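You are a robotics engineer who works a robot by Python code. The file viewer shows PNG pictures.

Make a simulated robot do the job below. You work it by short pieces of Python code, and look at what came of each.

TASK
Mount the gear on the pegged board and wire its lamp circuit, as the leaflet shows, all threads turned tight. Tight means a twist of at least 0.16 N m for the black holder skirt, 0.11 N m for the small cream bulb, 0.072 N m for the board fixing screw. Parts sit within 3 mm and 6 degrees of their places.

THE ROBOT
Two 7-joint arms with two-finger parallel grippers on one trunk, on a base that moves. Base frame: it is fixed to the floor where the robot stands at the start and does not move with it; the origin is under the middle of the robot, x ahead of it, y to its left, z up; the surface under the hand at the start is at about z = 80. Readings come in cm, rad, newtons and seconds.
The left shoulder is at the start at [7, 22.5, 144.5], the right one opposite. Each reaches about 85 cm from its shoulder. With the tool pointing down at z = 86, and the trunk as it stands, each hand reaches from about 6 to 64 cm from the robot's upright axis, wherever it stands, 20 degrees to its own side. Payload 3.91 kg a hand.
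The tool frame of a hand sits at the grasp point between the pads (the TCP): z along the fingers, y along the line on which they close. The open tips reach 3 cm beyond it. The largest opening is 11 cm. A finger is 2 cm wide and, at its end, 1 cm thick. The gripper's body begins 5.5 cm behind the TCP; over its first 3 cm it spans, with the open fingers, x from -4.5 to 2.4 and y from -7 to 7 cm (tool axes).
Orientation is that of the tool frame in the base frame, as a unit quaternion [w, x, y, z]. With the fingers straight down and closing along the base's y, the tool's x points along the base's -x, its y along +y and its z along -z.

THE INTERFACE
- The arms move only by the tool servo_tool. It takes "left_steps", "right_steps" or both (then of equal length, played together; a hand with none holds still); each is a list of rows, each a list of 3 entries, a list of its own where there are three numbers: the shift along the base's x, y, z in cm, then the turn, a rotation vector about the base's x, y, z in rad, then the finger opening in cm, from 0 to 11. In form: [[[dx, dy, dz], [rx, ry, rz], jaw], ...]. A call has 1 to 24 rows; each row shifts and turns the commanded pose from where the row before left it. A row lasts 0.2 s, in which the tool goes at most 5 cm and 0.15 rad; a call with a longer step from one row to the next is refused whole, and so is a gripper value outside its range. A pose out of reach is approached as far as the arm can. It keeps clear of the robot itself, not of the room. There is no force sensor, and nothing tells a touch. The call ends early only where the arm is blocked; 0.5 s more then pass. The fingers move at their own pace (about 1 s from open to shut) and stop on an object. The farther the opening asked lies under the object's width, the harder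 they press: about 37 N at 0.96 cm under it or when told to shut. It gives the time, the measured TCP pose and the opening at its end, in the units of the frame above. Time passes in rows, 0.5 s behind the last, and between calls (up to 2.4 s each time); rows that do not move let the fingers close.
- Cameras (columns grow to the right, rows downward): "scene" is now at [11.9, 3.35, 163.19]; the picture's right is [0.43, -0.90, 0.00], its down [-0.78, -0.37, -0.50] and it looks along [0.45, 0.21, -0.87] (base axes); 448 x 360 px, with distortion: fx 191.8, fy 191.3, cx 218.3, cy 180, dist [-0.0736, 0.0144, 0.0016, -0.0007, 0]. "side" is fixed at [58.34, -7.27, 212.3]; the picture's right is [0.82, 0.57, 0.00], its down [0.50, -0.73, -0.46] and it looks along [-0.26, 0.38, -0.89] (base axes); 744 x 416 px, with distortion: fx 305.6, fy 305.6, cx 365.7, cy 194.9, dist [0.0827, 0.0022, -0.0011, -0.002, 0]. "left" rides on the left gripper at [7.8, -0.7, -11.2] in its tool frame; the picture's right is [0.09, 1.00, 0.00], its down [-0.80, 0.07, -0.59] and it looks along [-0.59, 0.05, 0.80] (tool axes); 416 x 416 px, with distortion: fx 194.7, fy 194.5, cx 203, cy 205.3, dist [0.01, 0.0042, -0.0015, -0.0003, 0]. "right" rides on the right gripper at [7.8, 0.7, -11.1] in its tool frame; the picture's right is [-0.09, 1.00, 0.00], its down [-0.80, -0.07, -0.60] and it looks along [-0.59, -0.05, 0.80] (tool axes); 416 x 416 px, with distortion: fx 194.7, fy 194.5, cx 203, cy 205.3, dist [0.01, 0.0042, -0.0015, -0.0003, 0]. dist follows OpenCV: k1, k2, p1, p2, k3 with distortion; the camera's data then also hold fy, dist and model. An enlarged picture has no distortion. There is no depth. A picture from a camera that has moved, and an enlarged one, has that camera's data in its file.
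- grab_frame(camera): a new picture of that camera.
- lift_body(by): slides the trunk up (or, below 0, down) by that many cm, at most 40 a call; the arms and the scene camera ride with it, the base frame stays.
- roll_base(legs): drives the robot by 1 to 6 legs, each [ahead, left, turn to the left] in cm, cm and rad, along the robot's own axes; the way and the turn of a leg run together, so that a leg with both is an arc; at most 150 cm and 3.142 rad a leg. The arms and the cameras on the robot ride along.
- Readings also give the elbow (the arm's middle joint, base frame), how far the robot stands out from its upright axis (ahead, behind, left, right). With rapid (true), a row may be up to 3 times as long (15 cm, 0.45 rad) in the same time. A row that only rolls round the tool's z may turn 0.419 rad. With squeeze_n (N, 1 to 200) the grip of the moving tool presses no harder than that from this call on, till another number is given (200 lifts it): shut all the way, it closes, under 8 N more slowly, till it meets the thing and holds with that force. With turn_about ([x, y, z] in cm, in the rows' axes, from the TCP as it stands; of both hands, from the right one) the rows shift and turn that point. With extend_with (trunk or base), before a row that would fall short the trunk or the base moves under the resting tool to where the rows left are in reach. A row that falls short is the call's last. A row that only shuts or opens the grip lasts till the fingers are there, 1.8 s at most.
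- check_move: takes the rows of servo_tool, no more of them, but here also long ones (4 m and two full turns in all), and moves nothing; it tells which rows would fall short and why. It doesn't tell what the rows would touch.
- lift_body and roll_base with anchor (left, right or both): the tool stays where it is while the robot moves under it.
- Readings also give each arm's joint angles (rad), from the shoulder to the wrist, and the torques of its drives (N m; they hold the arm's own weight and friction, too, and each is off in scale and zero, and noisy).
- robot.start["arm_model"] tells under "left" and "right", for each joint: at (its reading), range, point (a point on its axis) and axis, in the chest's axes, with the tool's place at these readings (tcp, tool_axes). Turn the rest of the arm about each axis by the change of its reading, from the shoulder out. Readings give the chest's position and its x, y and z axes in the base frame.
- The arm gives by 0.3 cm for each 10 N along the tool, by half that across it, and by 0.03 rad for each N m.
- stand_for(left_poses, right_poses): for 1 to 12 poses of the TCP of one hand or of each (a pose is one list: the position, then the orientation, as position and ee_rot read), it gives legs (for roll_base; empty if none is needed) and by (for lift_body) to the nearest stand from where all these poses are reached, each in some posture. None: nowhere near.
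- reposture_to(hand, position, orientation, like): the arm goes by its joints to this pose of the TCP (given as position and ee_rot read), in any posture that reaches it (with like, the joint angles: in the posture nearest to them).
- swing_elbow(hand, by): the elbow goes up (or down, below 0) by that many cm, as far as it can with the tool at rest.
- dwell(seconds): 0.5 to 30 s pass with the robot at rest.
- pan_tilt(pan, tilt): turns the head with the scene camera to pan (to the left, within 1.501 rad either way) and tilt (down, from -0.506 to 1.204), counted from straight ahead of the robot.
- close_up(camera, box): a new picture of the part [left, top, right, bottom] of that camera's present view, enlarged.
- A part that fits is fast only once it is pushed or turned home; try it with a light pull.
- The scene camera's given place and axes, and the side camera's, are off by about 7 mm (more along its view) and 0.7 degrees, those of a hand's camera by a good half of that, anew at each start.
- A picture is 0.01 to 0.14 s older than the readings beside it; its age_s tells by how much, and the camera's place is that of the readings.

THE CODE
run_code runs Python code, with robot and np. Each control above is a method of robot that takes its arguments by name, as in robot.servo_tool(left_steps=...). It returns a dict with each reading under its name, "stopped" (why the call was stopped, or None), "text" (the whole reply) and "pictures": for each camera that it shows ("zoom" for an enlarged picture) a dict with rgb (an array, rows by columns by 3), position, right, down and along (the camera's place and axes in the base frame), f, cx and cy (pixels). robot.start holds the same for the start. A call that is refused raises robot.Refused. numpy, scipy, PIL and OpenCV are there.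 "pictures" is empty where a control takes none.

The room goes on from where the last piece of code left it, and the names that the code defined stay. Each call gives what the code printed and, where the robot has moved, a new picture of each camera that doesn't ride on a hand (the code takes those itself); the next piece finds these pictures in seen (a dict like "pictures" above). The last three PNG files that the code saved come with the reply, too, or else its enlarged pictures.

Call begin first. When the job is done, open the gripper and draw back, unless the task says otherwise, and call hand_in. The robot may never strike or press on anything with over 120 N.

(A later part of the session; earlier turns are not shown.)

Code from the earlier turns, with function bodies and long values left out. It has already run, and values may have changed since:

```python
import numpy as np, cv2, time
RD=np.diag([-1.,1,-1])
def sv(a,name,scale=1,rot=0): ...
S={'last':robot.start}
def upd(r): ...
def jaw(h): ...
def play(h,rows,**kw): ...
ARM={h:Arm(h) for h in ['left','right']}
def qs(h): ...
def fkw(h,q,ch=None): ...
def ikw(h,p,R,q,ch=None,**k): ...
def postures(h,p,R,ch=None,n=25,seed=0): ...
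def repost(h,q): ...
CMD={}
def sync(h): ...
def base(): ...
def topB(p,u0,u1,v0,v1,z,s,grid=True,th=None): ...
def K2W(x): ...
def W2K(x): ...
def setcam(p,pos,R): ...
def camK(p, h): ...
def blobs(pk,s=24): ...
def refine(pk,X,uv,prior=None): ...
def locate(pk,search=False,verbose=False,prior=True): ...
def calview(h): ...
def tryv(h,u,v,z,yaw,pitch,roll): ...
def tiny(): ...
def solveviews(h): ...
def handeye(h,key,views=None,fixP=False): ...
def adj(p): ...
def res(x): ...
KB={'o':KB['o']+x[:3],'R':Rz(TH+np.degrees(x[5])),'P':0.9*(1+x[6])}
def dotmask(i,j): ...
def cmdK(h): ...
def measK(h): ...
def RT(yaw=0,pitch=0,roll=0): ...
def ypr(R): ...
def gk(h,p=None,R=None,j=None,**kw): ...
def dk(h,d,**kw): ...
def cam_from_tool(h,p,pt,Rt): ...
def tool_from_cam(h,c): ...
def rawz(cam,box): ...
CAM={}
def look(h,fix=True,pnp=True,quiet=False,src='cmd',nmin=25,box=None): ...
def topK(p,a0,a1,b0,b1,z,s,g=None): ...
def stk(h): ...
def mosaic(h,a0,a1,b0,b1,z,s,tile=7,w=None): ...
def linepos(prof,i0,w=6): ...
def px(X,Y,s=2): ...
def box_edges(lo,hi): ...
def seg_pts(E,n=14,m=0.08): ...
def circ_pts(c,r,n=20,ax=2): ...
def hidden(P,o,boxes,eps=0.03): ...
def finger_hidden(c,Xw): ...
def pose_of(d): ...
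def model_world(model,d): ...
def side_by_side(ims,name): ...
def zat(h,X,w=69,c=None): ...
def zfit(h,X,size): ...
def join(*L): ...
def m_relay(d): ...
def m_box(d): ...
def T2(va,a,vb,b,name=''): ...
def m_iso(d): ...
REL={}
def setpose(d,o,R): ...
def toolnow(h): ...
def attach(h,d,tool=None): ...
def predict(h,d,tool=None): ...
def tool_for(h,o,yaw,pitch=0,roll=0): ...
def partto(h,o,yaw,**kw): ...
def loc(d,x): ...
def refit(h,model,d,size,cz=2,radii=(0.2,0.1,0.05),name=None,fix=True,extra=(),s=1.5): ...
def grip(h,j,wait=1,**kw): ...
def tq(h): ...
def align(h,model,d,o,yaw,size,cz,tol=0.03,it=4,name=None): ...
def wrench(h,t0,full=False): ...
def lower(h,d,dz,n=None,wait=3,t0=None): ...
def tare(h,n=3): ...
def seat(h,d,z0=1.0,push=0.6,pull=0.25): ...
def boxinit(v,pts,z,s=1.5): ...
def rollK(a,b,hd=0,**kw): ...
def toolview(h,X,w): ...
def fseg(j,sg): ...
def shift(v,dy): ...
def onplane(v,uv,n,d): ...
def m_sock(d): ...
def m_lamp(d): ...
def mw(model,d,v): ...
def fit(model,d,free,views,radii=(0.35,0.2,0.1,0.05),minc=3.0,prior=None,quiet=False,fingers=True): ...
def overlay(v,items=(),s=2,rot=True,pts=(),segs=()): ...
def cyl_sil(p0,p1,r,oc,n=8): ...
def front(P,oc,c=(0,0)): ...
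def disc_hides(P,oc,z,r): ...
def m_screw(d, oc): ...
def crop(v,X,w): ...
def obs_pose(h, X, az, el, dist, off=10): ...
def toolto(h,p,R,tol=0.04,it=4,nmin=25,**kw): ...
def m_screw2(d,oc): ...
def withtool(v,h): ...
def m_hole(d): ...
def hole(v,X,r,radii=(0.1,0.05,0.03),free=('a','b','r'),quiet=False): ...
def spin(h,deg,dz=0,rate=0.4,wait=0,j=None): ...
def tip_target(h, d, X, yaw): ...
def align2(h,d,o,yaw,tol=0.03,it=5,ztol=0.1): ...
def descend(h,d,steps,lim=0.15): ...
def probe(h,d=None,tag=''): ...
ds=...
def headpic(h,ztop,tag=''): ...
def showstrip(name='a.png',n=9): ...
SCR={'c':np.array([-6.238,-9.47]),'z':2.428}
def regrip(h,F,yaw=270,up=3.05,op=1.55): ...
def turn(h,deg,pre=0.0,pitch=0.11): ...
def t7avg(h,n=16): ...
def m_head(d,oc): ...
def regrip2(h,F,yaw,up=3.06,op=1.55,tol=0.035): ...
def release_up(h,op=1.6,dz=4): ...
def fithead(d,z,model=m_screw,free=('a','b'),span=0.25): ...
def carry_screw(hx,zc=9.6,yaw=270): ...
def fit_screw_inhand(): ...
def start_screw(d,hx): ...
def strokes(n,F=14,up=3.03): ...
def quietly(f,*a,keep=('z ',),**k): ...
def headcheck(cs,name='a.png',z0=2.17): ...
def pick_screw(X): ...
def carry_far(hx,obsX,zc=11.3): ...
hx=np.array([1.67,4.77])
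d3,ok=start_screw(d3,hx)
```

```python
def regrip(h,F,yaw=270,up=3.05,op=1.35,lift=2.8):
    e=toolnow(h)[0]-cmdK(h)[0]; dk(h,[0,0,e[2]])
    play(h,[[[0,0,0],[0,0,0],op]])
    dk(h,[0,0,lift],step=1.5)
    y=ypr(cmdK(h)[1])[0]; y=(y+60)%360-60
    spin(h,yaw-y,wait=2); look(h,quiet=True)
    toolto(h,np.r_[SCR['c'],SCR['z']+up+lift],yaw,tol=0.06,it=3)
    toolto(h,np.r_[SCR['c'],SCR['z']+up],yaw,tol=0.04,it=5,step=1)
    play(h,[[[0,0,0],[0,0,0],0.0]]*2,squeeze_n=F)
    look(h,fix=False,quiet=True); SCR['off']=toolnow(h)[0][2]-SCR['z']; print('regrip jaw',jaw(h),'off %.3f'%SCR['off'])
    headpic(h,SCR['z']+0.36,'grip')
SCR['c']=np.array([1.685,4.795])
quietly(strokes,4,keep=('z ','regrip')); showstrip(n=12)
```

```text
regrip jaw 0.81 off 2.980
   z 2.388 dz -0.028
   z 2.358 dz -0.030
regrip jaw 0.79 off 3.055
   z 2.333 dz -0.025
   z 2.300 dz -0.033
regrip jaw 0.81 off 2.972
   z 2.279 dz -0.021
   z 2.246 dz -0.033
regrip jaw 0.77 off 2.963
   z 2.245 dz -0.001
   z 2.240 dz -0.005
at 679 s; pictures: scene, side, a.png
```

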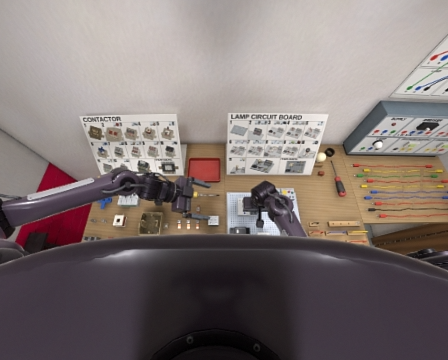

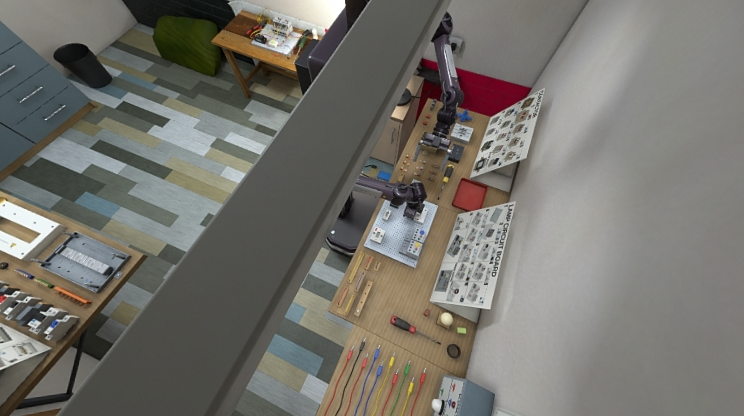

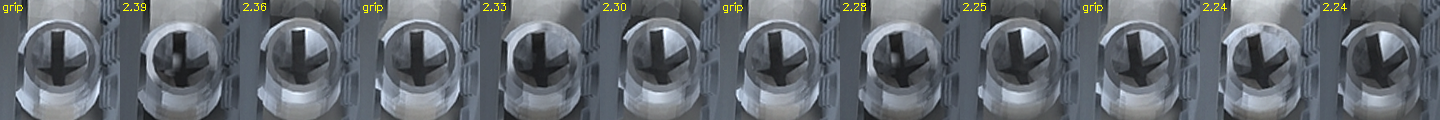

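```python
release_up('right',op=1.35,dz=3.5); look('right'); look('left'); stk('right')
hd3=headcheck([SCR['c']],'b.png')
gk('right',[0,0,13],20,check=True); stk('right')
gk('right',[3,-2,14],0,check=True); stk('right')
rollK(-42,2)
p,R=obs_pose('left',[-8,-9.5,2.5],90,27,37); gk('left',p,R,wait=1,check=True); look('left')
d4=pick_screw(np.array([-2.97,-41.43]))
```

```text
right pnp n 266 rms 0.16 tool [1.613 4.782 8.755] [ 0.197  0.178 -0.284] d [-0.103 -0.063  0.053] [0.003 0.005 0.006]
left pnp n 308 rms 0.11 tool [ 1.123 25.428 19.113] [-90.271 -53.154   0.224] d [ 0.022  0.042 -0.023] [-0.     0.001  0.   ]
right t 680.8 meas [1.656 4.81  8.697] [ 0.25   0.033 -0.342] cmd [1.613 4.782 8.755] jaw 1.37 q [-0.24  0.1  -0.22  1.73 -0.35 -1.46  0.59]
fit {'a': 1.688, 'b': 4.794, 'z': 2.207} n 122/135 med 0.011 in 0.92
right t 682.5 meas [ 0.06  -0.047 12.937] [19.829  0.091 -0.331] cmd [ 0.  0. 13.] jaw 1.37 q [-0.34 -0.    0.03  1.91 -0.61 -1.56  0.24]
right t 683.6 meas [ 2.951 -2.083 13.807] [-0.331 -0.104 -0.125] cmd [ 3. -2. 14.] jaw 1.37 q [-0.26 -0.04  0.08  1.87 -0.46 -1.61  0.39]
base K [-41.759   1.974] 0.17
left pnp n 249 rms 0.14 tool [-7.368 10.29  19.082] [-90.26  -53.174   0.228] d [ 0.071 -0.049 -0.01 ] [-0.003 -0.002 -0.001]
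right no pnp
fit {'a': -3.006, 'z': 1.462} n 76/80 med 0.017 in 0.88
head [ -3.223 -41.661   1.46 ] in 0.93
hand offset [0.217 0.231 0.   ]
off right [-0.152 -0.313 -0.283] [-0.002  0.004  0.006]
head [ -3.003 -41.38    1.46 ] in 0.97
rel [-0.003  0.05   2.95 ] meas [ -3.214 -41.709   4.127]
at 693 s; pictures: scene, side, b.png, a.png
```

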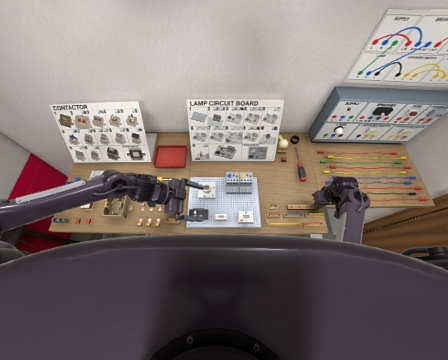

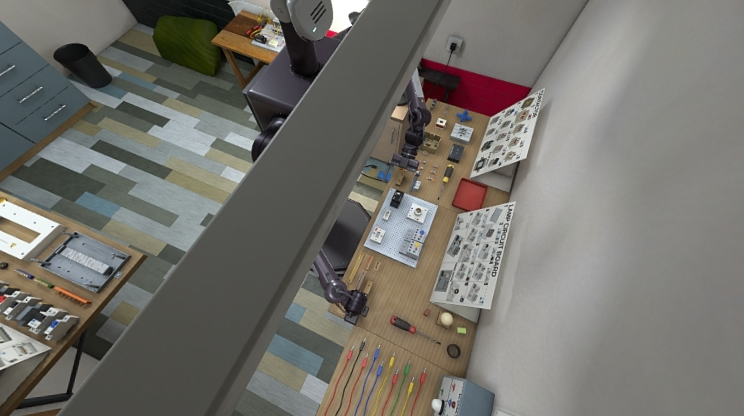

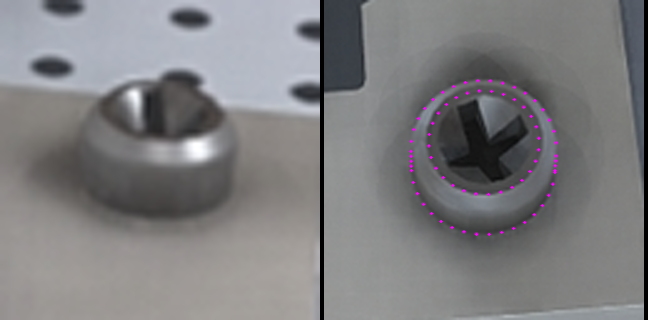

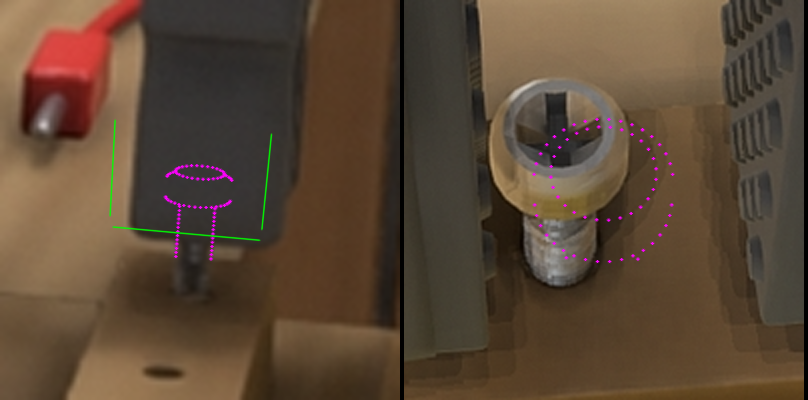

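```python
src=open('/workdir/lib9.py').read().replace("d['in']=float((np.abs(e)<0.03).mean()) if n else 0","d['in']=float((np.abs(e)<0.03).sum()/sum(o[5] for o in obs)) if n else 0")
open('/workdir/lib9.py','w').write(src); exec(src)
def fithead(d,z,model=m_screw,free=('a','b'),span=0.2):
    best=None
    for da in (0,-span,span,-2*span,2*span):
        for db in (0,-span,span,-2*span,2*span):
            e=dict(d); e['a']+=da; e['b']+=db
            try: e=fit(model,e,list(free),[z],radii=(0.15,0.08,0.04),fingers=False,quiet=True)
            except Exception as ex: continue
            if best is None or e['in']>best['in']: best=e
            if best['in']>0.85: break
        if best is not None and best['in']>0.85: break
    print('head',np.round([best['a'],best['b'],best['z']],3),'in %.2f'%best['in']); return best
h='right'
dk(h,[0.24,0.28,0.14],wait=2); CMD[h]=(K2W([d4['a'],d4['b'],4.41]),CMD[h][1]); look(h,pnp=False)
def pickview(d):
    z=zat(h,loc(d,[0,0,0])); e=fithead(d,z); pt,Rt=toolnow(h); print('rel',Rt.T@(pose_of(e)[0]-pt),'meas',measK(h)[0])
    zo=zat('left',loc(d,[0,0,0])); pt=np.array([d['a'],d['b'],4.41]); Rt=RT(0)
    segs=[(pt+Rt@a,pt+Rt@b) for a,b in [([1,1.6,3],[-1,1.6,3]),([1.03,1.8,2.8],[1.06,1.8,1.5]),([-1.03,1.8,2.8],[-1.06,1.8,1.5])]]
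    side_by_side([overlay(crop(zo,loc(d,[0,0,0]),100),[(m_screw,d)],4,segs=segs),overlay(crop(z,loc(e,[0,0,0]),200),[(m_screw,e)],2)],'a.png')
pickview(d4)
```

```text
head [ -3.089 -41.484   1.46 ] in 0.86
rel [ 0.083 -0.054  2.95 ] meas [ -2.862 -41.359   4.327]
at 693 s; pictures: scene, side, a.png
```

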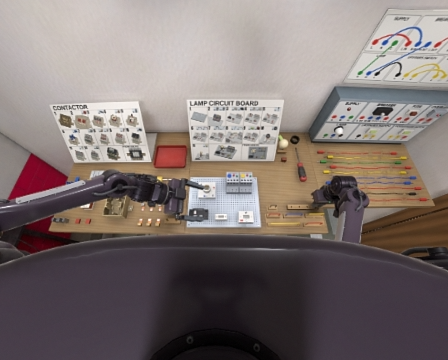

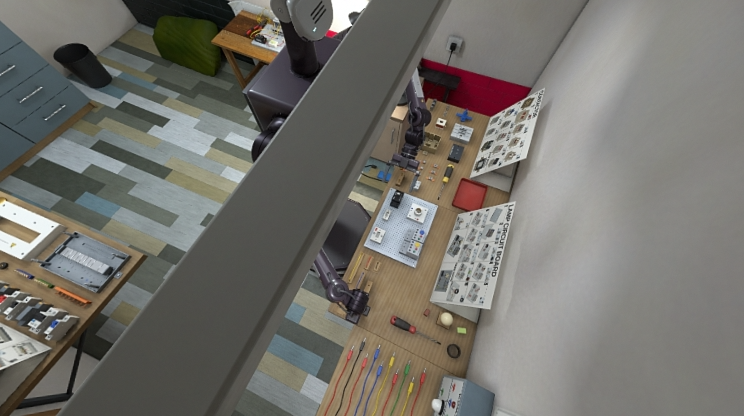

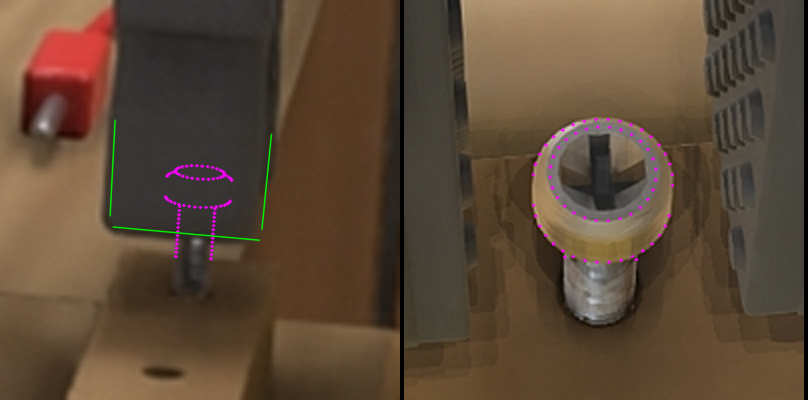

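```python
dk('right',[-0.05,-0.05,0],wait=1)
hx=np.array([7.27,10.35])
d4=carry_far(hx,[6.0,9.0,2.5]); stk('right'); stk('left')
```

```text
right jaw 0.78
base K [-34.309  18.717] 0.34
t: 706.9
left_position: [42.51, 74.76, 100.64]
left_ee_rot: [0.345, 0.571, 0.688, -0.285]
left_grip_width: 10.96
left_joint angles: [0.752, 0.969, -1.389, 1.672, -0.625, 0.34, 0.497]
left_joint torques: [9.76, 4.55, 7.64, 3.28, 0.63, 0.61, -0.01]
left_elbow: [15.25, 106.02, 131.11]
right_position: [46.41, 56.87, 96.42]
right_ee_rot: [-0.003, -0.408, 0.913, -0.002]
right_grip_width: 0.78
right_joint angles: [0.023, -0.113, -0.122, 1.597, -1.056, -1.702, 0.527]
right_joint torques: [9.76, -5.13, -1.15, 6.53, 0.01, -0.18, 0.05]
right_elbow: [17.44, 40.42, 114.49]
right hand out of reach, approached as far as the arm can: row 2 (row 2: the arm would meet the robot's body; short by 0.0 cm and 0.122 rad)
right joints allow a turn about the tool's z of: [4.363, 0.0]
trunk travel left (down, up): [-94.0, 0.0]
robot x, y, heading: [4.07, 57.25, 0.194]
stands out: [47.8, 26.5, 53.4, 28.4]
chest position: [4.72, 57.34, 144.43]
chest axes: [[0.9818, 0.1898, -0.0032], [-0.1898, 0.9818, -0.0011], [0.0029, 0.0017, 1.0]]
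head pan, tilt: [0.002, 1.1]
Traceback (most recent call last):
  File "code87", line 4, in <module>
    d4=carry_far(hx,[6.0,9.0,2.5]); stk('right'); stk('left')
  File "code82", line 10, in carry_far
    spin(h,270,wait=1); gk(h,[hx[0],hx[1],zc],None,wait=2); look(h); look('left')
    ~~~~^^^^^^^^^^^^^^
  File "code69", line 8, in spin
    if bad: print(r['text']); raise RuntimeError('spin did not finish')
                              ^^^^^^^^^^^^^^^^^^^^^^^^^^^^^^^^^^^^^^^^^
RuntimeError: spin did not finish
at 707 s; pictures: scene, side, 1629_zoom.png
```

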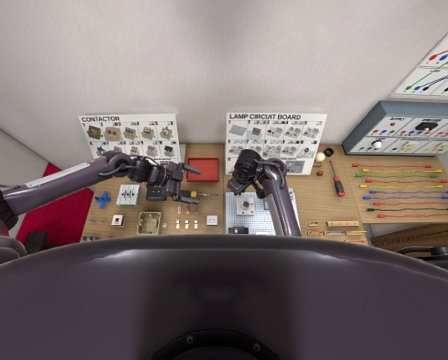

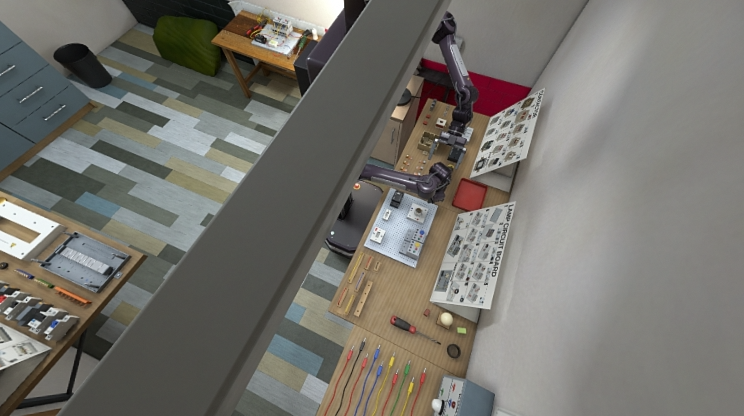

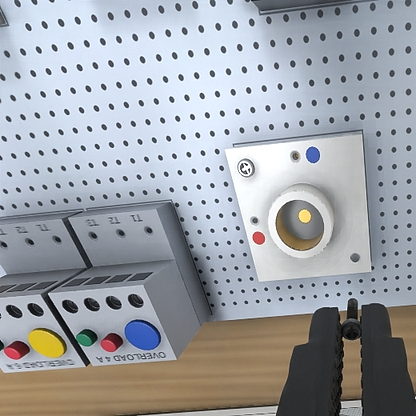

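```python
def elbow_to(h,zt):
    for i in range(3):
        dz=zt-S['last'][h+'_elbow'][2]
        if abs(dz)<2: break
        r=upd(robot.swing_elbow(hand=h,by=float(dz)))
        if r['stopped']: print(r['stopped'])
    print('elbow',S['last'][h+'_elbow'],qs(h))
sync('right'); gk('right',None,10); dk('right',[0,0,-2.5])
elbow_to('right',128); sync('right'); stk('right')
```

```text
elbow [18.23, 37.98, 114.79] [ 0.044 -0.019 -0.211  1.536 -1.004 -1.583  1.04 ]
right t 710.4 meas [ 7.206 10.33  12.567] [10.32  -0.113 -0.021] cmd [ 7.206 10.33  12.567] jaw 0.78 q [ 0.04 -0.02 -0.21  1.54 -1.   -1.58  1.04]
at 710 s; pictures: scene, side
```

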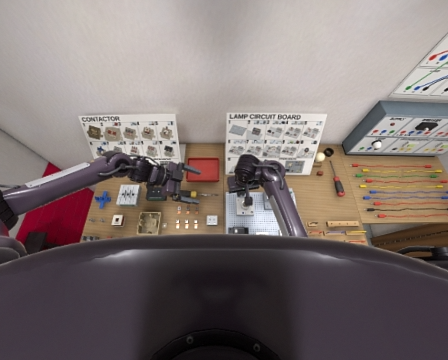

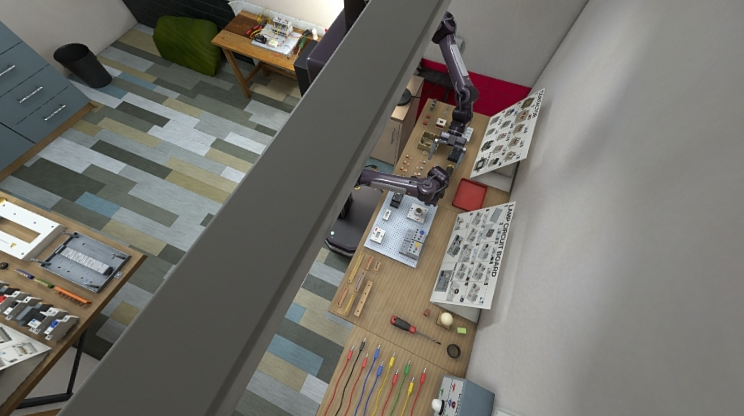

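```python
def jpath(h,q,n=9):
    qa=qs(h)
    for t in np.linspace(0,1,n):
        p,R,Ps=fkw(h,qa+(q-qa)*t); print(W2K(p),np.round(ypr(KB['R'].T@R)),W2K(Ps[3]))
QR=np.array([0.85,0.55,-1.45,1.55,-1.2,-0.55,2.2])
q,e=ikw('right',K2W([4,4,16]),KB['R']@RT(10),QR,center=0.3,qref=QR); print(q,e)
jpath('right',q)
```

```text
[ 0.899  0.696 -1.428  1.74  -1.336 -0.545  2.339] 1.2494558286012444e-10
[ 6.84  10.102 12.61 ] [10. -0.  0.] [-23.718  -3.046  33.149]
[10.408 12.789 15.63 ] [ 12. -10.   1.] [-20.63   -5.429  33.664]
[12.182 15.124 17.953] [ 14. -16.   2.] [-17.704  -7.821  34.669]
[12.496 16.64  19.273] [ 17. -19.   3.] [-15.026 -10.214  36.128]
[11.758 16.949 19.546] [ 18. -20.   4.] [-12.673 -12.596  37.992]
[10.345 15.804 18.966] [ 19. -18.   5.] [-10.717 -14.955  40.2  ]
[ 8.522 13.142 17.898] [ 18. -13.   4.] [ -9.215 -17.275  42.68 ]
[ 6.412  9.1   16.775] [15. -7.  3.] [ -8.216 -19.539  45.348]
[ 4.     4.    15.998] [10. -0. -0.] [ -7.751 -21.725  48.114]
at 710 s; pictures: none, as the robot has not moved
```

```python
gk('right',[1,1,13.5],10,check=True)
q,e=ikw('right',K2W([1,0,16]),KB['R']@RT(10),QR,center=0.3,qref=QR); jpath('right',q,5)
repost('right',q); upd(robot.dwell(seconds=0.5)); sync('right'); stk('right')
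h='right'; gk(h,[hx[0],hx[1],14],0,wait=1,check=True); look(h)
spin(h,270,wait=1); gk(h,[hx[0],hx[1],11.3],None,wait=2); look(h); look('left')
d4=fit_screw_inhand(); stk('right')
```

```text
[ 0.528  0.762 13.514] [10. -0.  0.] [-31.839  -2.083  33.437]
[ 9.655 10.021 20.704] [ 16. -20.   2.] [-23.876  -8.263  33.475]
[ 9.491 14.976 22.591] [ 23. -24.   5.] [-16.932 -14.346  36.723]
[ 5.784 11.327 19.351] [ 22. -15.   5.] [-12.351 -20.144  42.417]
[ 1.001 -0.002 15.998] [10. -0. -0.] [-11.043 -25.384  49.295]
Traceback (most recent call last):
  File "code90", line 4, in <module>
    repost('right',q); upd(robot.dwell(seconds=0.5)); sync('right'); stk('right')
    ~~~~~~^^^^^^^^^^^
  File "code15", line 4, in repost
    r=upd(robot.reposture_to(hand=h,position=p.tolist(),orientation=R2q(R),like=np.array(q).tolist()))
          ~~~~~~~~~~~~~~~~~~^^^^^^^^^^^^^^^^^^^^^^^^^^^^^^^^^^^^^^^^^^^^^^^^^^^^^^^^^^^^^^^^^^^^^^^^^
Refused: it found no way there; nothing moved
at 711 s; pictures: scene, side
```

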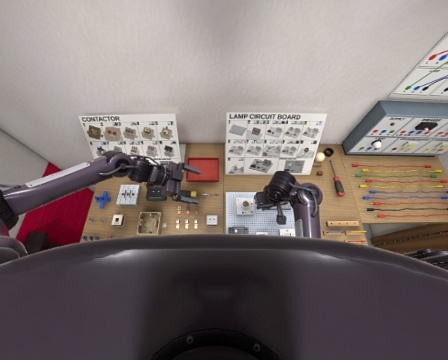

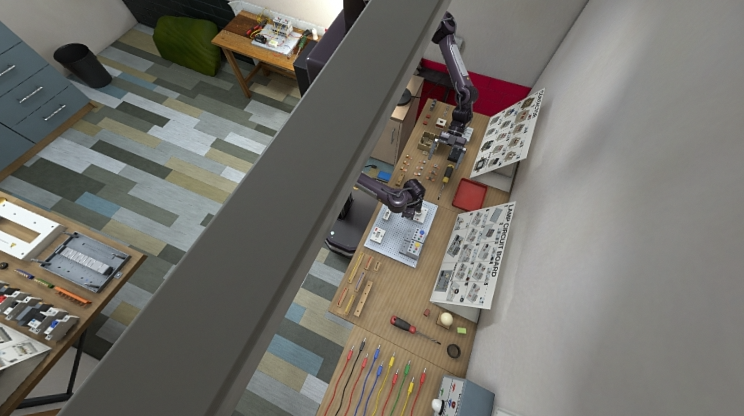

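```python
gk('right',[1,1,16],RT(10,-25),check=True); stk('right')
elbow_to('right',128); sync('right'); stk('right')
```

```text
right t 713.0 meas [ 0.812  0.96  15.887] [ 10.053 -25.185   0.309] cmd [ 1.  1. 16.] jaw 0.78 q [-0.36  0.76 -0.46  2.12 -0.3  -1.    0.97]
elbow [22.0, 12.39, 127.82] [ 0.038  1.025 -0.906  2.122 -0.361 -0.953  1.398]
right t 714.2 meas [ 1.03   0.878 15.827] [  9.936 -25.299   0.314] cmd [ 1.03   0.878 15.827] jaw 0.78 q [ 0.04  1.02 -0.91  2.12 -0.36 -0.95  1.4 ]
at 714 s; pictures: scene, side
```

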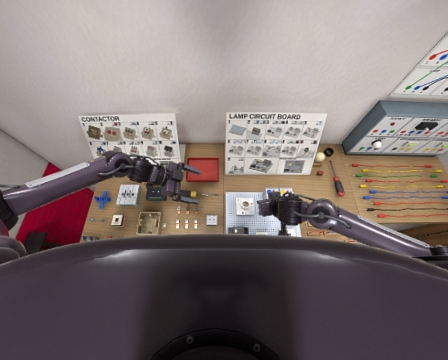

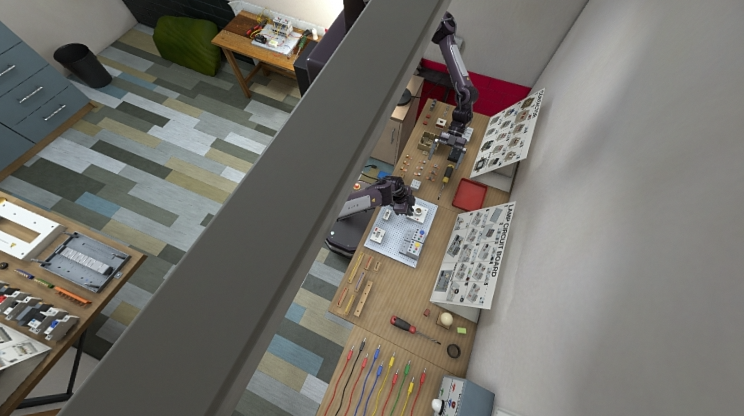

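```python
h='right'; gk(h,[hx[0],hx[1],14],0,wait=1,check=True); elbow_to(h,127); upd(robot.dwell(seconds=0.5)); sync(h); look(h); stk(h)
spin(h,270,wait=1); gk(h,[hx[0],hx[1],11.3],None,wait=2); look(h); look('left')
d4=fit_screw_inhand(); stk('right')
```

```text
elbow [38.37, 29.28, 126.82] [ 0.873  0.452 -1.382  1.496 -1.358 -0.607  2.494]
right pnp n 286 rms 0.15 tool [ 7.128 10.55  14.009] [-0.178  0.16  -0.243] d [ 0.032 -0.005 -0.027] [-0.     0.     0.001]
right t 717.6 meas [ 7.096 10.555 14.037] [-0.217  0.135 -0.218] cmd [ 7.128 10.55  14.009] jaw 0.78 q [ 0.87  0.45 -1.38  1.5  -1.36 -0.61  2.49]
right pnp n 182 rms 0.19 tool [ 7.302 10.275 11.344] [-90.369  -0.459  -0.139] d [ 0.032 -0.075  0.044] [-0.004 -0.    -0.003]
left pnp n 330 rms 0.17 tool [ 6.72  28.72  19.175] [-90.212 -53.173   0.273] d [ 0.159 -0.119  0.083] [-0.003 -0.003  0.   ]
fit {'a': 7.292, 'b': 10.259, 'z': 8.409, 'pitch': -0.184, 'roll': 0.039} n 171/189 med 0.007 in 0.80
rel [ 0.008 -0.003  2.935]
right t 721.3 meas [ 7.224 10.266 11.297] [-90.382  -0.47   -0.205] cmd [ 7.302 10.275 11.344] jaw 0.78 q [ 1.38  0.29 -2.2   1.52 -0.88 -0.15 -1.9 ]
at 721 s; pictures: scene, side, a.png
```

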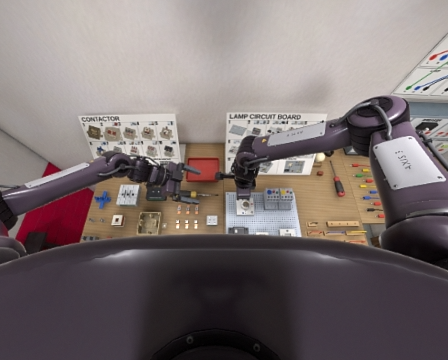

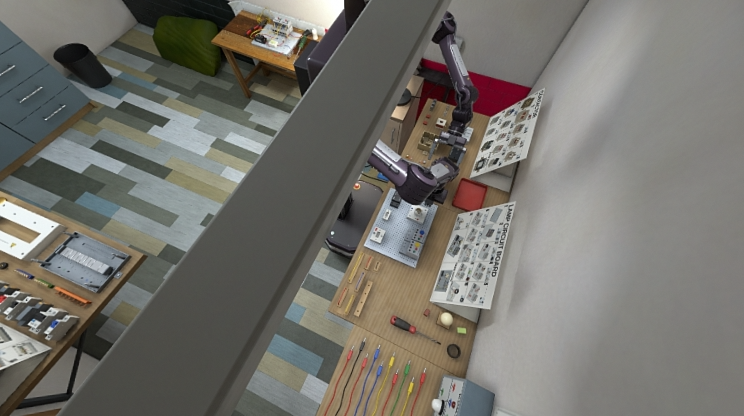

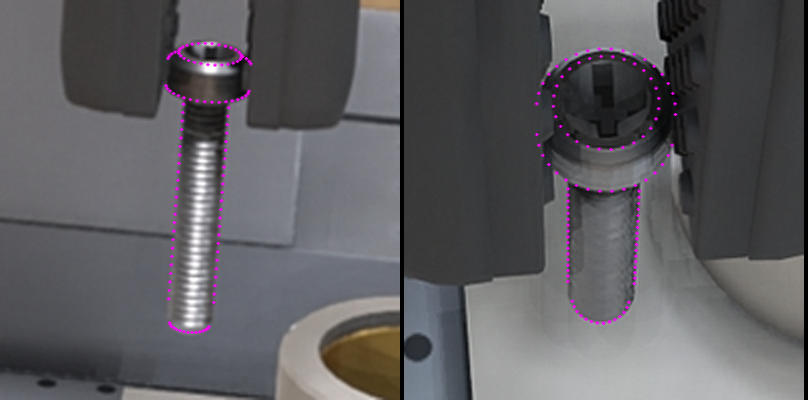

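```python
def regrip(h,F,yaw=270,up=3.05,op=1.35,lift=2.8):
    e=toolnow(h)[0]-cmdK(h)[0]; dk(h,[0,0,e[2]])
    play(h,[[[0,0,0],[0,0,0],op]])
    dk(h,[0,0,lift],step=1.5)
    y=ypr(cmdK(h)[1])[0]; y=(y+60)%360-60
    spin(h,yaw-y,wait=2)
    if S['last'][h+'_elbow'][2]<125: elbow_to(h,128); upd(robot.dwell(seconds=0.5)); sync(h)
    look(h,quiet=True)
    toolto(h,np.r_[SCR['c'],SCR['z']+up+lift],yaw,tol=0.06,it=3)
    toolto(h,np.r_[SCR['c'],SCR['z']+up],yaw,tol=0.04,it=5,step=1)
    play(h,[[[0,0,0],[0,0,0],0.0]]*2,squeeze_n=F)
    look(h,fix=False,quiet=True); SCR['off']=toolnow(h)[0][2]-SCR['z']; print('regrip jaw',jaw(h),'off %.3f'%SCR['off'])
    headpic(h,SCR['z']+0.36,'grip')
d4,ok=start_screw(d4,hx)
if ok: quietly(strokes,4,keep=('z ','regrip','elbow'))
showstrip(n=15); stk('right')
```

```text
fit {'a': 7.315, 'b': 10.41} n 64/64 med 0.003 in 0.80
err [-0.005  0.033 -0.052] [ 0.32 -0.08 -0.1 ] n 138 tries 3
part [ 7.223 10.414  4.612] [-90.05  -0.11  -0.1 ] tool-cmd [-0.088 -0.028  0.012] n 140 F [-0.2 -0.5  0.2]
part [ 7.317 10.485  4.297] [-90.08  -0.1   -0.11] tool-cmd [ 0.007  0.043 -0.002] n 136 F [ 0.3 -0.6 -0.8]
part [ 7.297 10.444  3.728] [-90.06  -0.08  -0.11] tool-cmd [-0.013  0.001  0.028] n 128 F [ 0.8  0.  -1. ]
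part [ 7.265 10.51   2.935] [-90.04  -0.1   -0.12] tool-cmd [-0.044  0.068 -0.065] n 119 F [ 1.2  0.8 -1.3]
part [ 7.265 10.462  2.621] [-90.06  -0.1   -0.1 ] tool-cmd [-0.046  0.02  -0.029] n 117 F [ 0.7 -1.2  0.2]
part [ 7.289 10.437  2.54 ] [-90.07  -0.11  -0.05] tool-cmd [-0.024 -0.004  0.09 ] n 117 F [ 0.  -1.8  2.7]
part [ 7.289 10.438  2.539] [-90.07  -0.11  -0.05] tool-cmd [-0.024 -0.004  0.239] n 117 F [-2.1 -2.5  8.2]
resistance
 yaw 135 tool [ 7.34  10.383  5.432] t-c [ 0.013 -0.071  0.257] lag [-0.23  0.14 -0.17] n 178 t7 -0.01 jaw 0.78 
   z 2.497 dz -0.042
 yaw -0 tool [ 7.28  10.417  5.377] t-c [-0.048 -0.037  0.232] lag [-0.19  0.28 -0.05] n 165 t7 -0.01 jaw 0.78 
   z 2.441 dz -0.055
regrip jaw 0.8 off 3.000
   z 2.421 dz -0.020
   z 2.384 dz -0.038
regrip jaw 0.81 off 3.047
   z 2.353 dz -0.031
   z 2.303 dz -0.050
regrip jaw 0.81 off 3.011
   z 2.281 dz -0.022
   z 2.251 dz -0.030
elbow [40.15, 30.84, 127.85] [ 0.96   0.401 -1.669  1.346 -1.091 -0.461 -2.279]
regrip jaw 0.79 off 3.031
   z 2.225 dz -0.026
   z 2.179 dz -0.045
right t 794.9 meas [ 7.286 10.488  5.237] [-0.102  0.56   0.167] cmd [ 7.321 10.494  5.2  ] jaw 0.78 q [ 0.1   0.1  -0.42  1.33 -0.63 -1.34  1.03]
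at 795 s; pictures: scene, side, a.png
```

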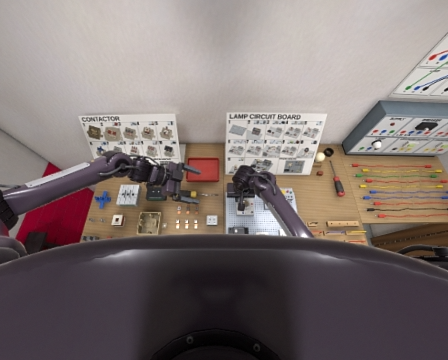

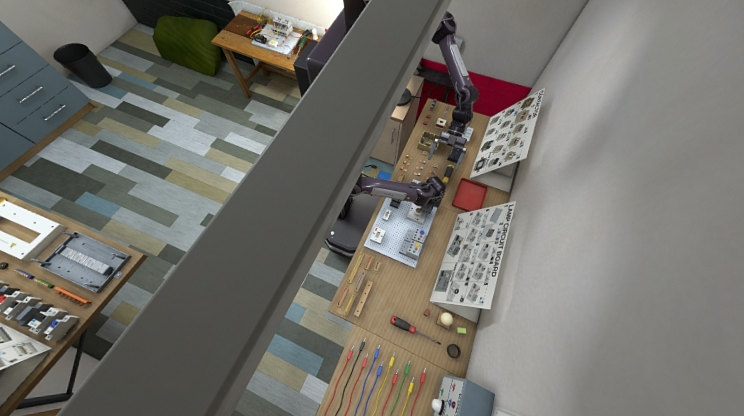

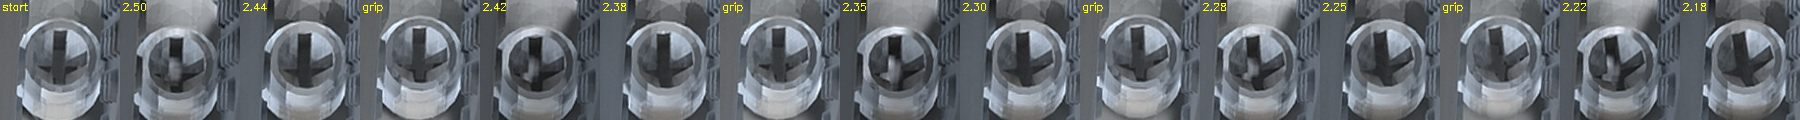

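```python
release_up('right',op=1.35,dz=3.5); spin('right',200,wait=2); elbow_to('right',128); sync('right'); look('right'); look('left')
hd4=headcheck([SCR['c']],'b.png')
gk('right',[4,-2,15],180,check=True)
gk('left',[0,36,21],RT(-60,-25),check=True)
rollK(-27,-16)
gk('right',[17,-38.4,14],180,6,check=True,wait=3); c=look('right'); stk('right'); sv(c,'a.png',2,180)
```

```text
elbow [39.52, 30.55, 127.19] [ 0.923  0.414 -1.597  1.368 -1.131 -0.518 -1.073]
right pnp n 122 rms 0.20 tool [ 7.289 10.49   8.757] [-159.904    0.18     0.366] d [-0.095  0.021 -0.02 ] [ 0.001 -0.001  0.   ]
left pnp n 325 rms 0.18 tool [ 6.744 28.719 19.149] [-90.157 -53.173   0.207] d [ 0.023 -0.001 -0.026] [-0.     0.001  0.   ]
fit {'a': 7.286, 'b': 10.385, 'z': 2.185} n 106/136 med 0.009 in 0.67
base K [-26.754 -16.374] 0.29
right no pnp
right t 809.5 meas [ 17.06  -38.461  13.987] [-179.875    0.228    0.022] cmd [ 17.  -38.4  14. ] jaw 6.06 q [ 0.95  0.8  -1.45  1.55 -1.2  -0.42 -0.92]
at 810 s; pictures: scene, side, b.png, a.png
```

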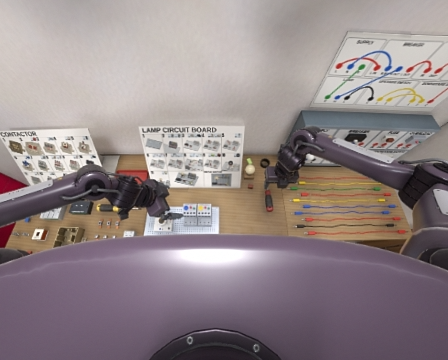

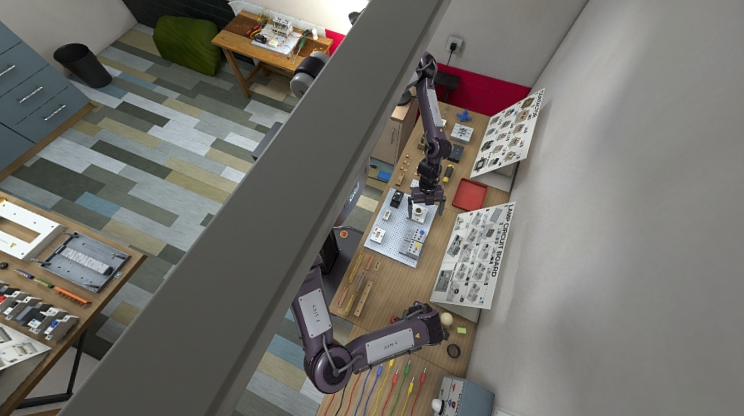

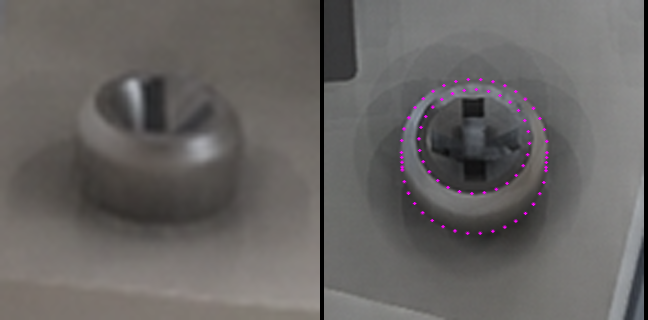

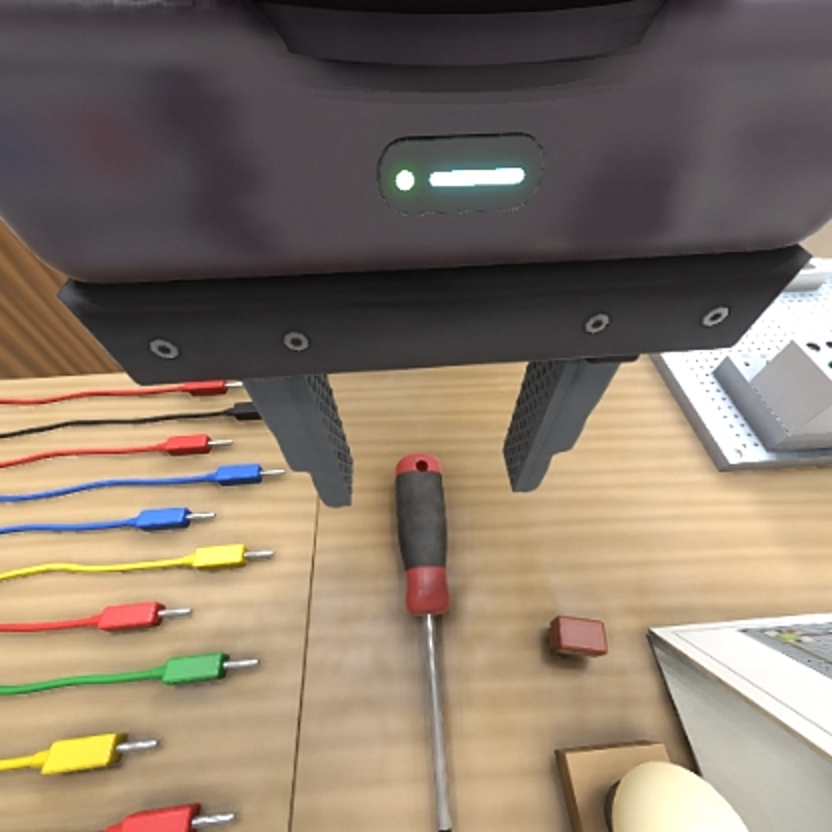

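```python
zd1=zfit('right',[15.5,-38.3,0.3],13)
a=topK(zd1,8,23,-42,-35,0.25,45,g=1)
gk('right',[24,-38.6,15],180,check=True,wait=3); c=look('right',pnp=False); 
zd2=zfit('right',[26,-38.6,0],14); zd3=zat('right',[30.5,-38.8,0])
b=topK(zd2,18,33,-42,-35,0.25,45,g=1)
side_by_side([a,b,overlay(zd3,[],1.6)],'a.png'); sv(c,'b.png',1.5,180)
```

```text
at 812 s; pictures: scene, side, a.png, b.png
```

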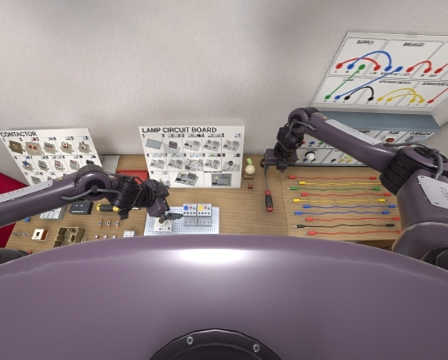

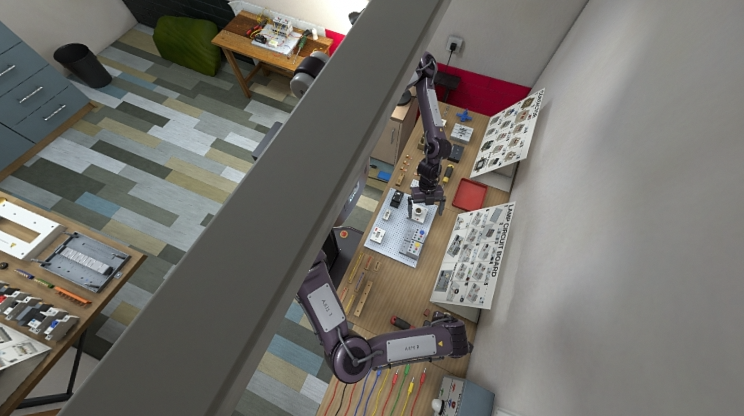

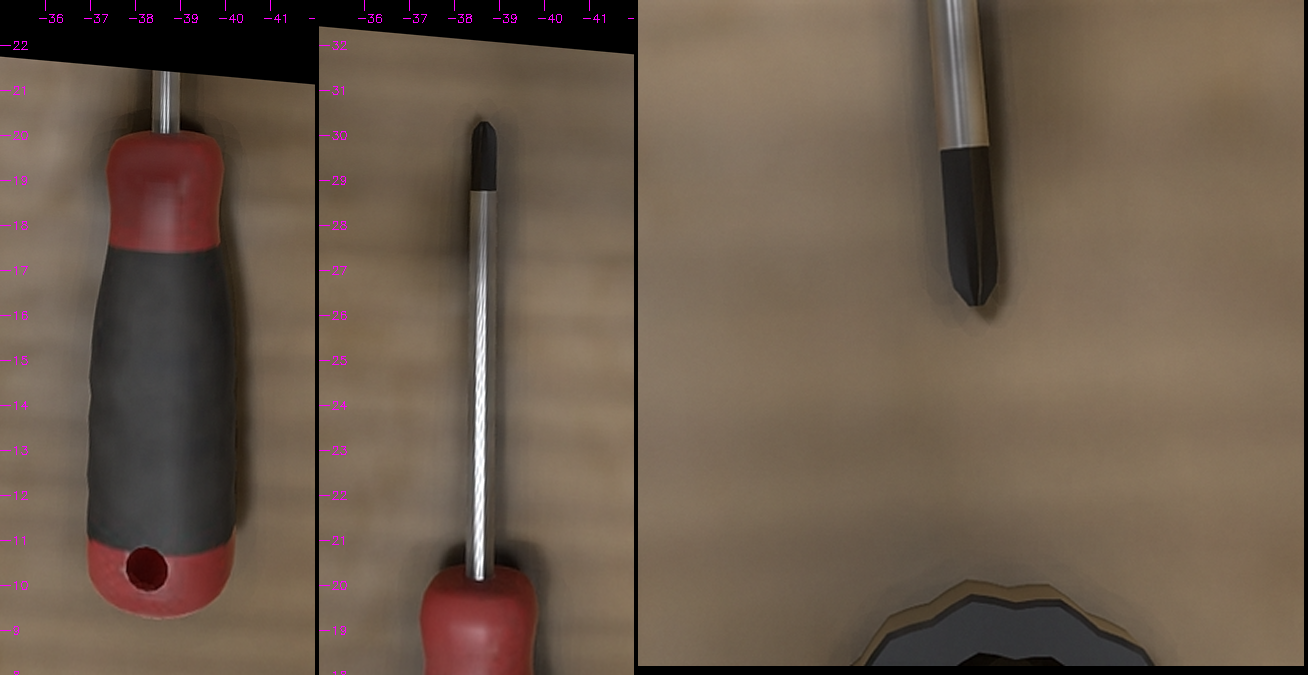

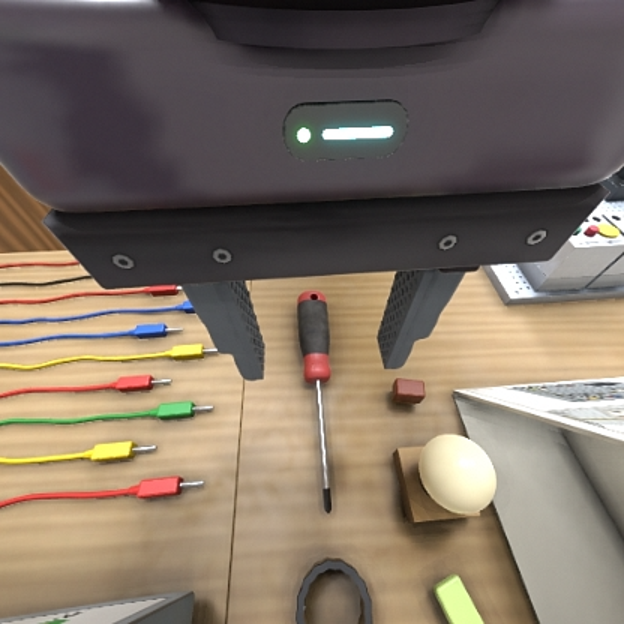

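```python
DRV0=dict(a=18.6,b=-38.62)
gk('right',[18.6,-38.62,8],180-0.3,4.6,wait=2); sync('right'); stk('right')
gk('right',[18.6,-38.62,2.05],180-0.3,step=1.5,wait=2,check=True); stk('right')
c=look('right',pnp=False,src='meas'); z=zfit('right',[18.6,-38.6,0.2],9); sv(z,'a.png',1.2,180)
grip('right',0,2,squeeze_n=200); DRVPICK=measK('right')
dk('right',[0,0,3],step=0.7); dk('right',[0,0,10],wait=2); stk('right')
c=look('right',pnp=False,src='meas'); sv(c,'b.png',1.5,180)
ch=(K2W([-36,-22,0])*[1,1,0]+[0.4,0.3,144.4],KB['R'])
for yaw in (90,60,40):
    for q in postures('right',K2W([2,-22,17])-1.8*(KB['R']@RT(yaw,-90))[:,2],KB['R']@RT(yaw,-90),ch,n=8): print(yaw,q,ARM['right'].margin(q).min().round(2))
```

```text
right t 812.8 meas [ 18.499 -38.766   7.997] [179.669  -0.135   0.218] cmd [ 18.499 -38.766   7.997] jaw 4.83 q [ 0.89  0.68 -1.49  1.3  -1.06 -0.4  -1.06]
right t 815.0 meas [ 18.595 -38.58    1.837] [179.783   0.135  -0.218] cmd [ 18.6  -38.62   2.05] jaw 5.12 q [ 0.82  0.56 -1.54  1.07 -0.91 -0.35 -1.19]
right jaw 2.64
right t 818.4 meas [ 18.7   -38.458  14.827] [179.555  -0.093  -0.239] cmd [ 18.6  -38.62  15.05] jaw 2.64 q [ 0.96  0.77 -1.42  1.5  -1.24 -0.4  -0.93]
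40 [-0.151  0.551 -1.043  1.567  0.47   0.449  0.363] 0.95
at 818 s; pictures: scene, side, a.png, b.png
```

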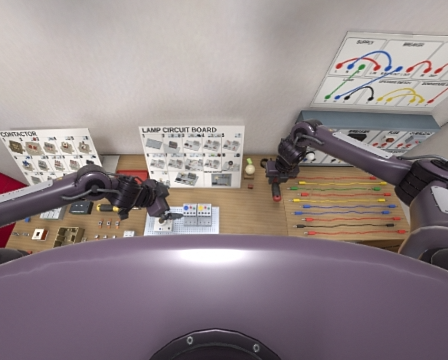

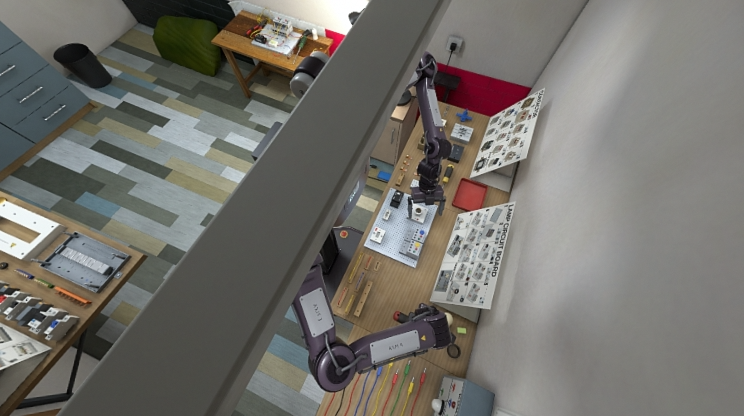

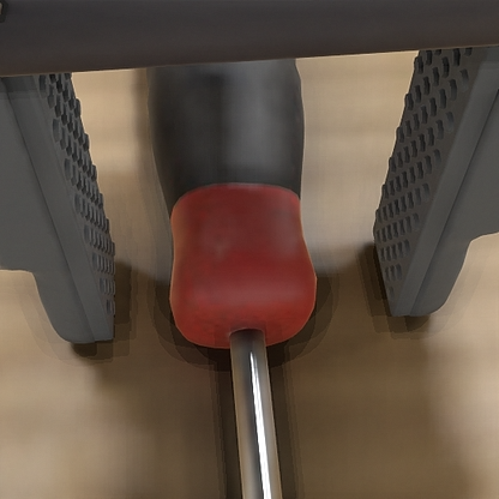

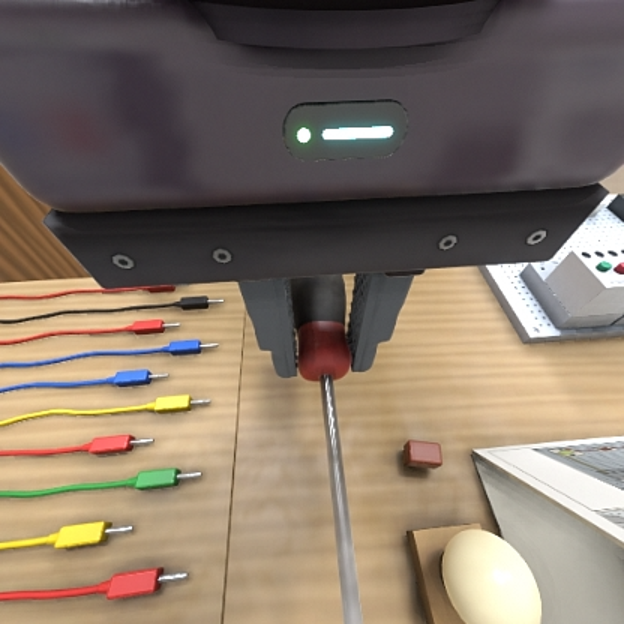

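```python
for X in ([4,-22,17],[6,-22,20]):
  for yaw in (55,40,25):
    R=KB['R']@RT(yaw,-90); q,e=ikw('right',K2W(X)-1.6*R[:,2],R,[-0.15,0.55,-1.04,1.57,0.47,0.45,0.36],ch,center=0.4); print(X,yaw,q,round(e,2),ARM['right'].margin(q).min().round(2))
  for yaw in (0,-50,-90):
    QL=np.array([1.0,0.6,-1.6,1.7,-1.2,-0.4,2.4+np.radians(yaw)])
    q,e=ikw('left',K2W(np.array(X)+[0,0,6.1]),KB['R']@RT(yaw),QL,ch,center=0.4); print('L',yaw,q,round(e,2),ARM['left'].margin(q).round(2))
stk('left')
```

```text
[4, -22, 17] 55 [-0.011  0.615 -0.99   1.509  0.134  0.556  0.388] 0.0 1.0
[4, -22, 17] 40 [-0.111  0.529 -1.024  1.536  0.437  0.437  0.379] 0.0 0.93
[4, -22, 17] 25 [-0.22   0.362 -0.982  1.505  0.644  0.391  0.293] 0.0 0.76
L 0 [ 1.294  0.241 -1.695  1.605 -1.388 -0.271  2.926] 0.0 [1.67 0.64 0.87 0.91 0.08 1.74 0.08]
L -50 [ 1.394  0.221 -1.816  1.626 -1.295 -0.184  2.098] 0.0 [1.57 0.62 0.75 0.89 0.17 1.82 0.9 ]
L -90 [ 1.442  0.208 -1.875  1.637 -1.248 -0.144  1.424] 0.0 [1.52 0.61 0.69 0.88 0.22 1.86 1.58]
[6, -22, 20] 55 [ 0.019  0.651 -0.968  1.593  0.112  0.485  0.423] 0.0 0.92
[6, -22, 20] 40 [-0.075  0.572 -1.017  1.63   0.418  0.35   0.394] 0.0 0.88
[6, -22, 20] 25 [-0.184  0.404 -0.99   1.606  0.634  0.292  0.283] 0.0 0.81
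L 0 [ 1.408  0.231 -1.724  1.595 -1.383 -0.159  2.932] 0.0 [1.56 0.63 0.84 0.92 0.08 1.85 0.07]
L -50 [ 1.501  0.212 -1.838  1.617 -1.291 -0.078  2.101] 0.0 [1.47 0.61 0.73 0.9  0.17 1.93 0.9 ]
L -90 [ 1.546  0.199 -1.892  1.627 -1.245 -0.039  1.426] 0.0 [1.42 0.6  0.67 0.89 0.22 1.97 1.58]
left t 818.4 meas [ 7.134  0.857 20.937] [-60.003 -24.8    -0.07 ] cmd [ 7.122  0.849 20.947] jaw 10.96 q [ 0.68  1.26 -1.35  2.19 -0.71 -0.4   1.08]
at 818 s; pictures: none, as the robot has not moved
```

```python
gk('left',[7,8,24],RT(-35,-10),check=True)
gk('right',[14,-37,19],180,check=True)
rollK(-36,-22)
gk('right',[6,-38,20],110,check=True); gk('right',[6,-36,20],55,check=True)
HX=np.array([5,-22,18.]); RH=RT(55,-90)
gk('right',[5,-31,20],RT(55,-45),check=True); gk('right',HX-1.6*RH[:,2],RH,check=True,wait=2); stk('right')
gk('left',[4,-6,32],-35,5.5,check=True); gk('left',[5,-22,32],-35,check=True,wait=3); stk('left')
c=look('left'); sv(c,'a.png',1.5,180); c=look('right'); sv(c,'b.png',1.5,180)
```

```text
base K [-35.942 -22.026] 0.11
right t 833.2 meas [  3.986 -23.128  18.057] [-112.834  -89.885  167.937] cmd [  4.082 -23.311  18.   ] jaw 2.63 q [ 0.44  0.69 -1.7   1.48  0.74  0.4   0.8 ]
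left t 837.2 meas [  4.686 -21.856  32.047] [-34.786  -0.56    0.119] cmd [  5. -22.  32.] jaw 5.49 q [ 1.72  0.22 -1.88  1.79 -1.26  0.08  2.51]
left pnp n 158 rms 0.14 tool [  4.672 -21.937  31.962] [-34.767  -0.436   0.101] d [-0.328  0.063 -0.038] [-0.003 -0.007  0.004]
right no pnp
at 837 s; pictures: scene, side, a.png, b.png
```

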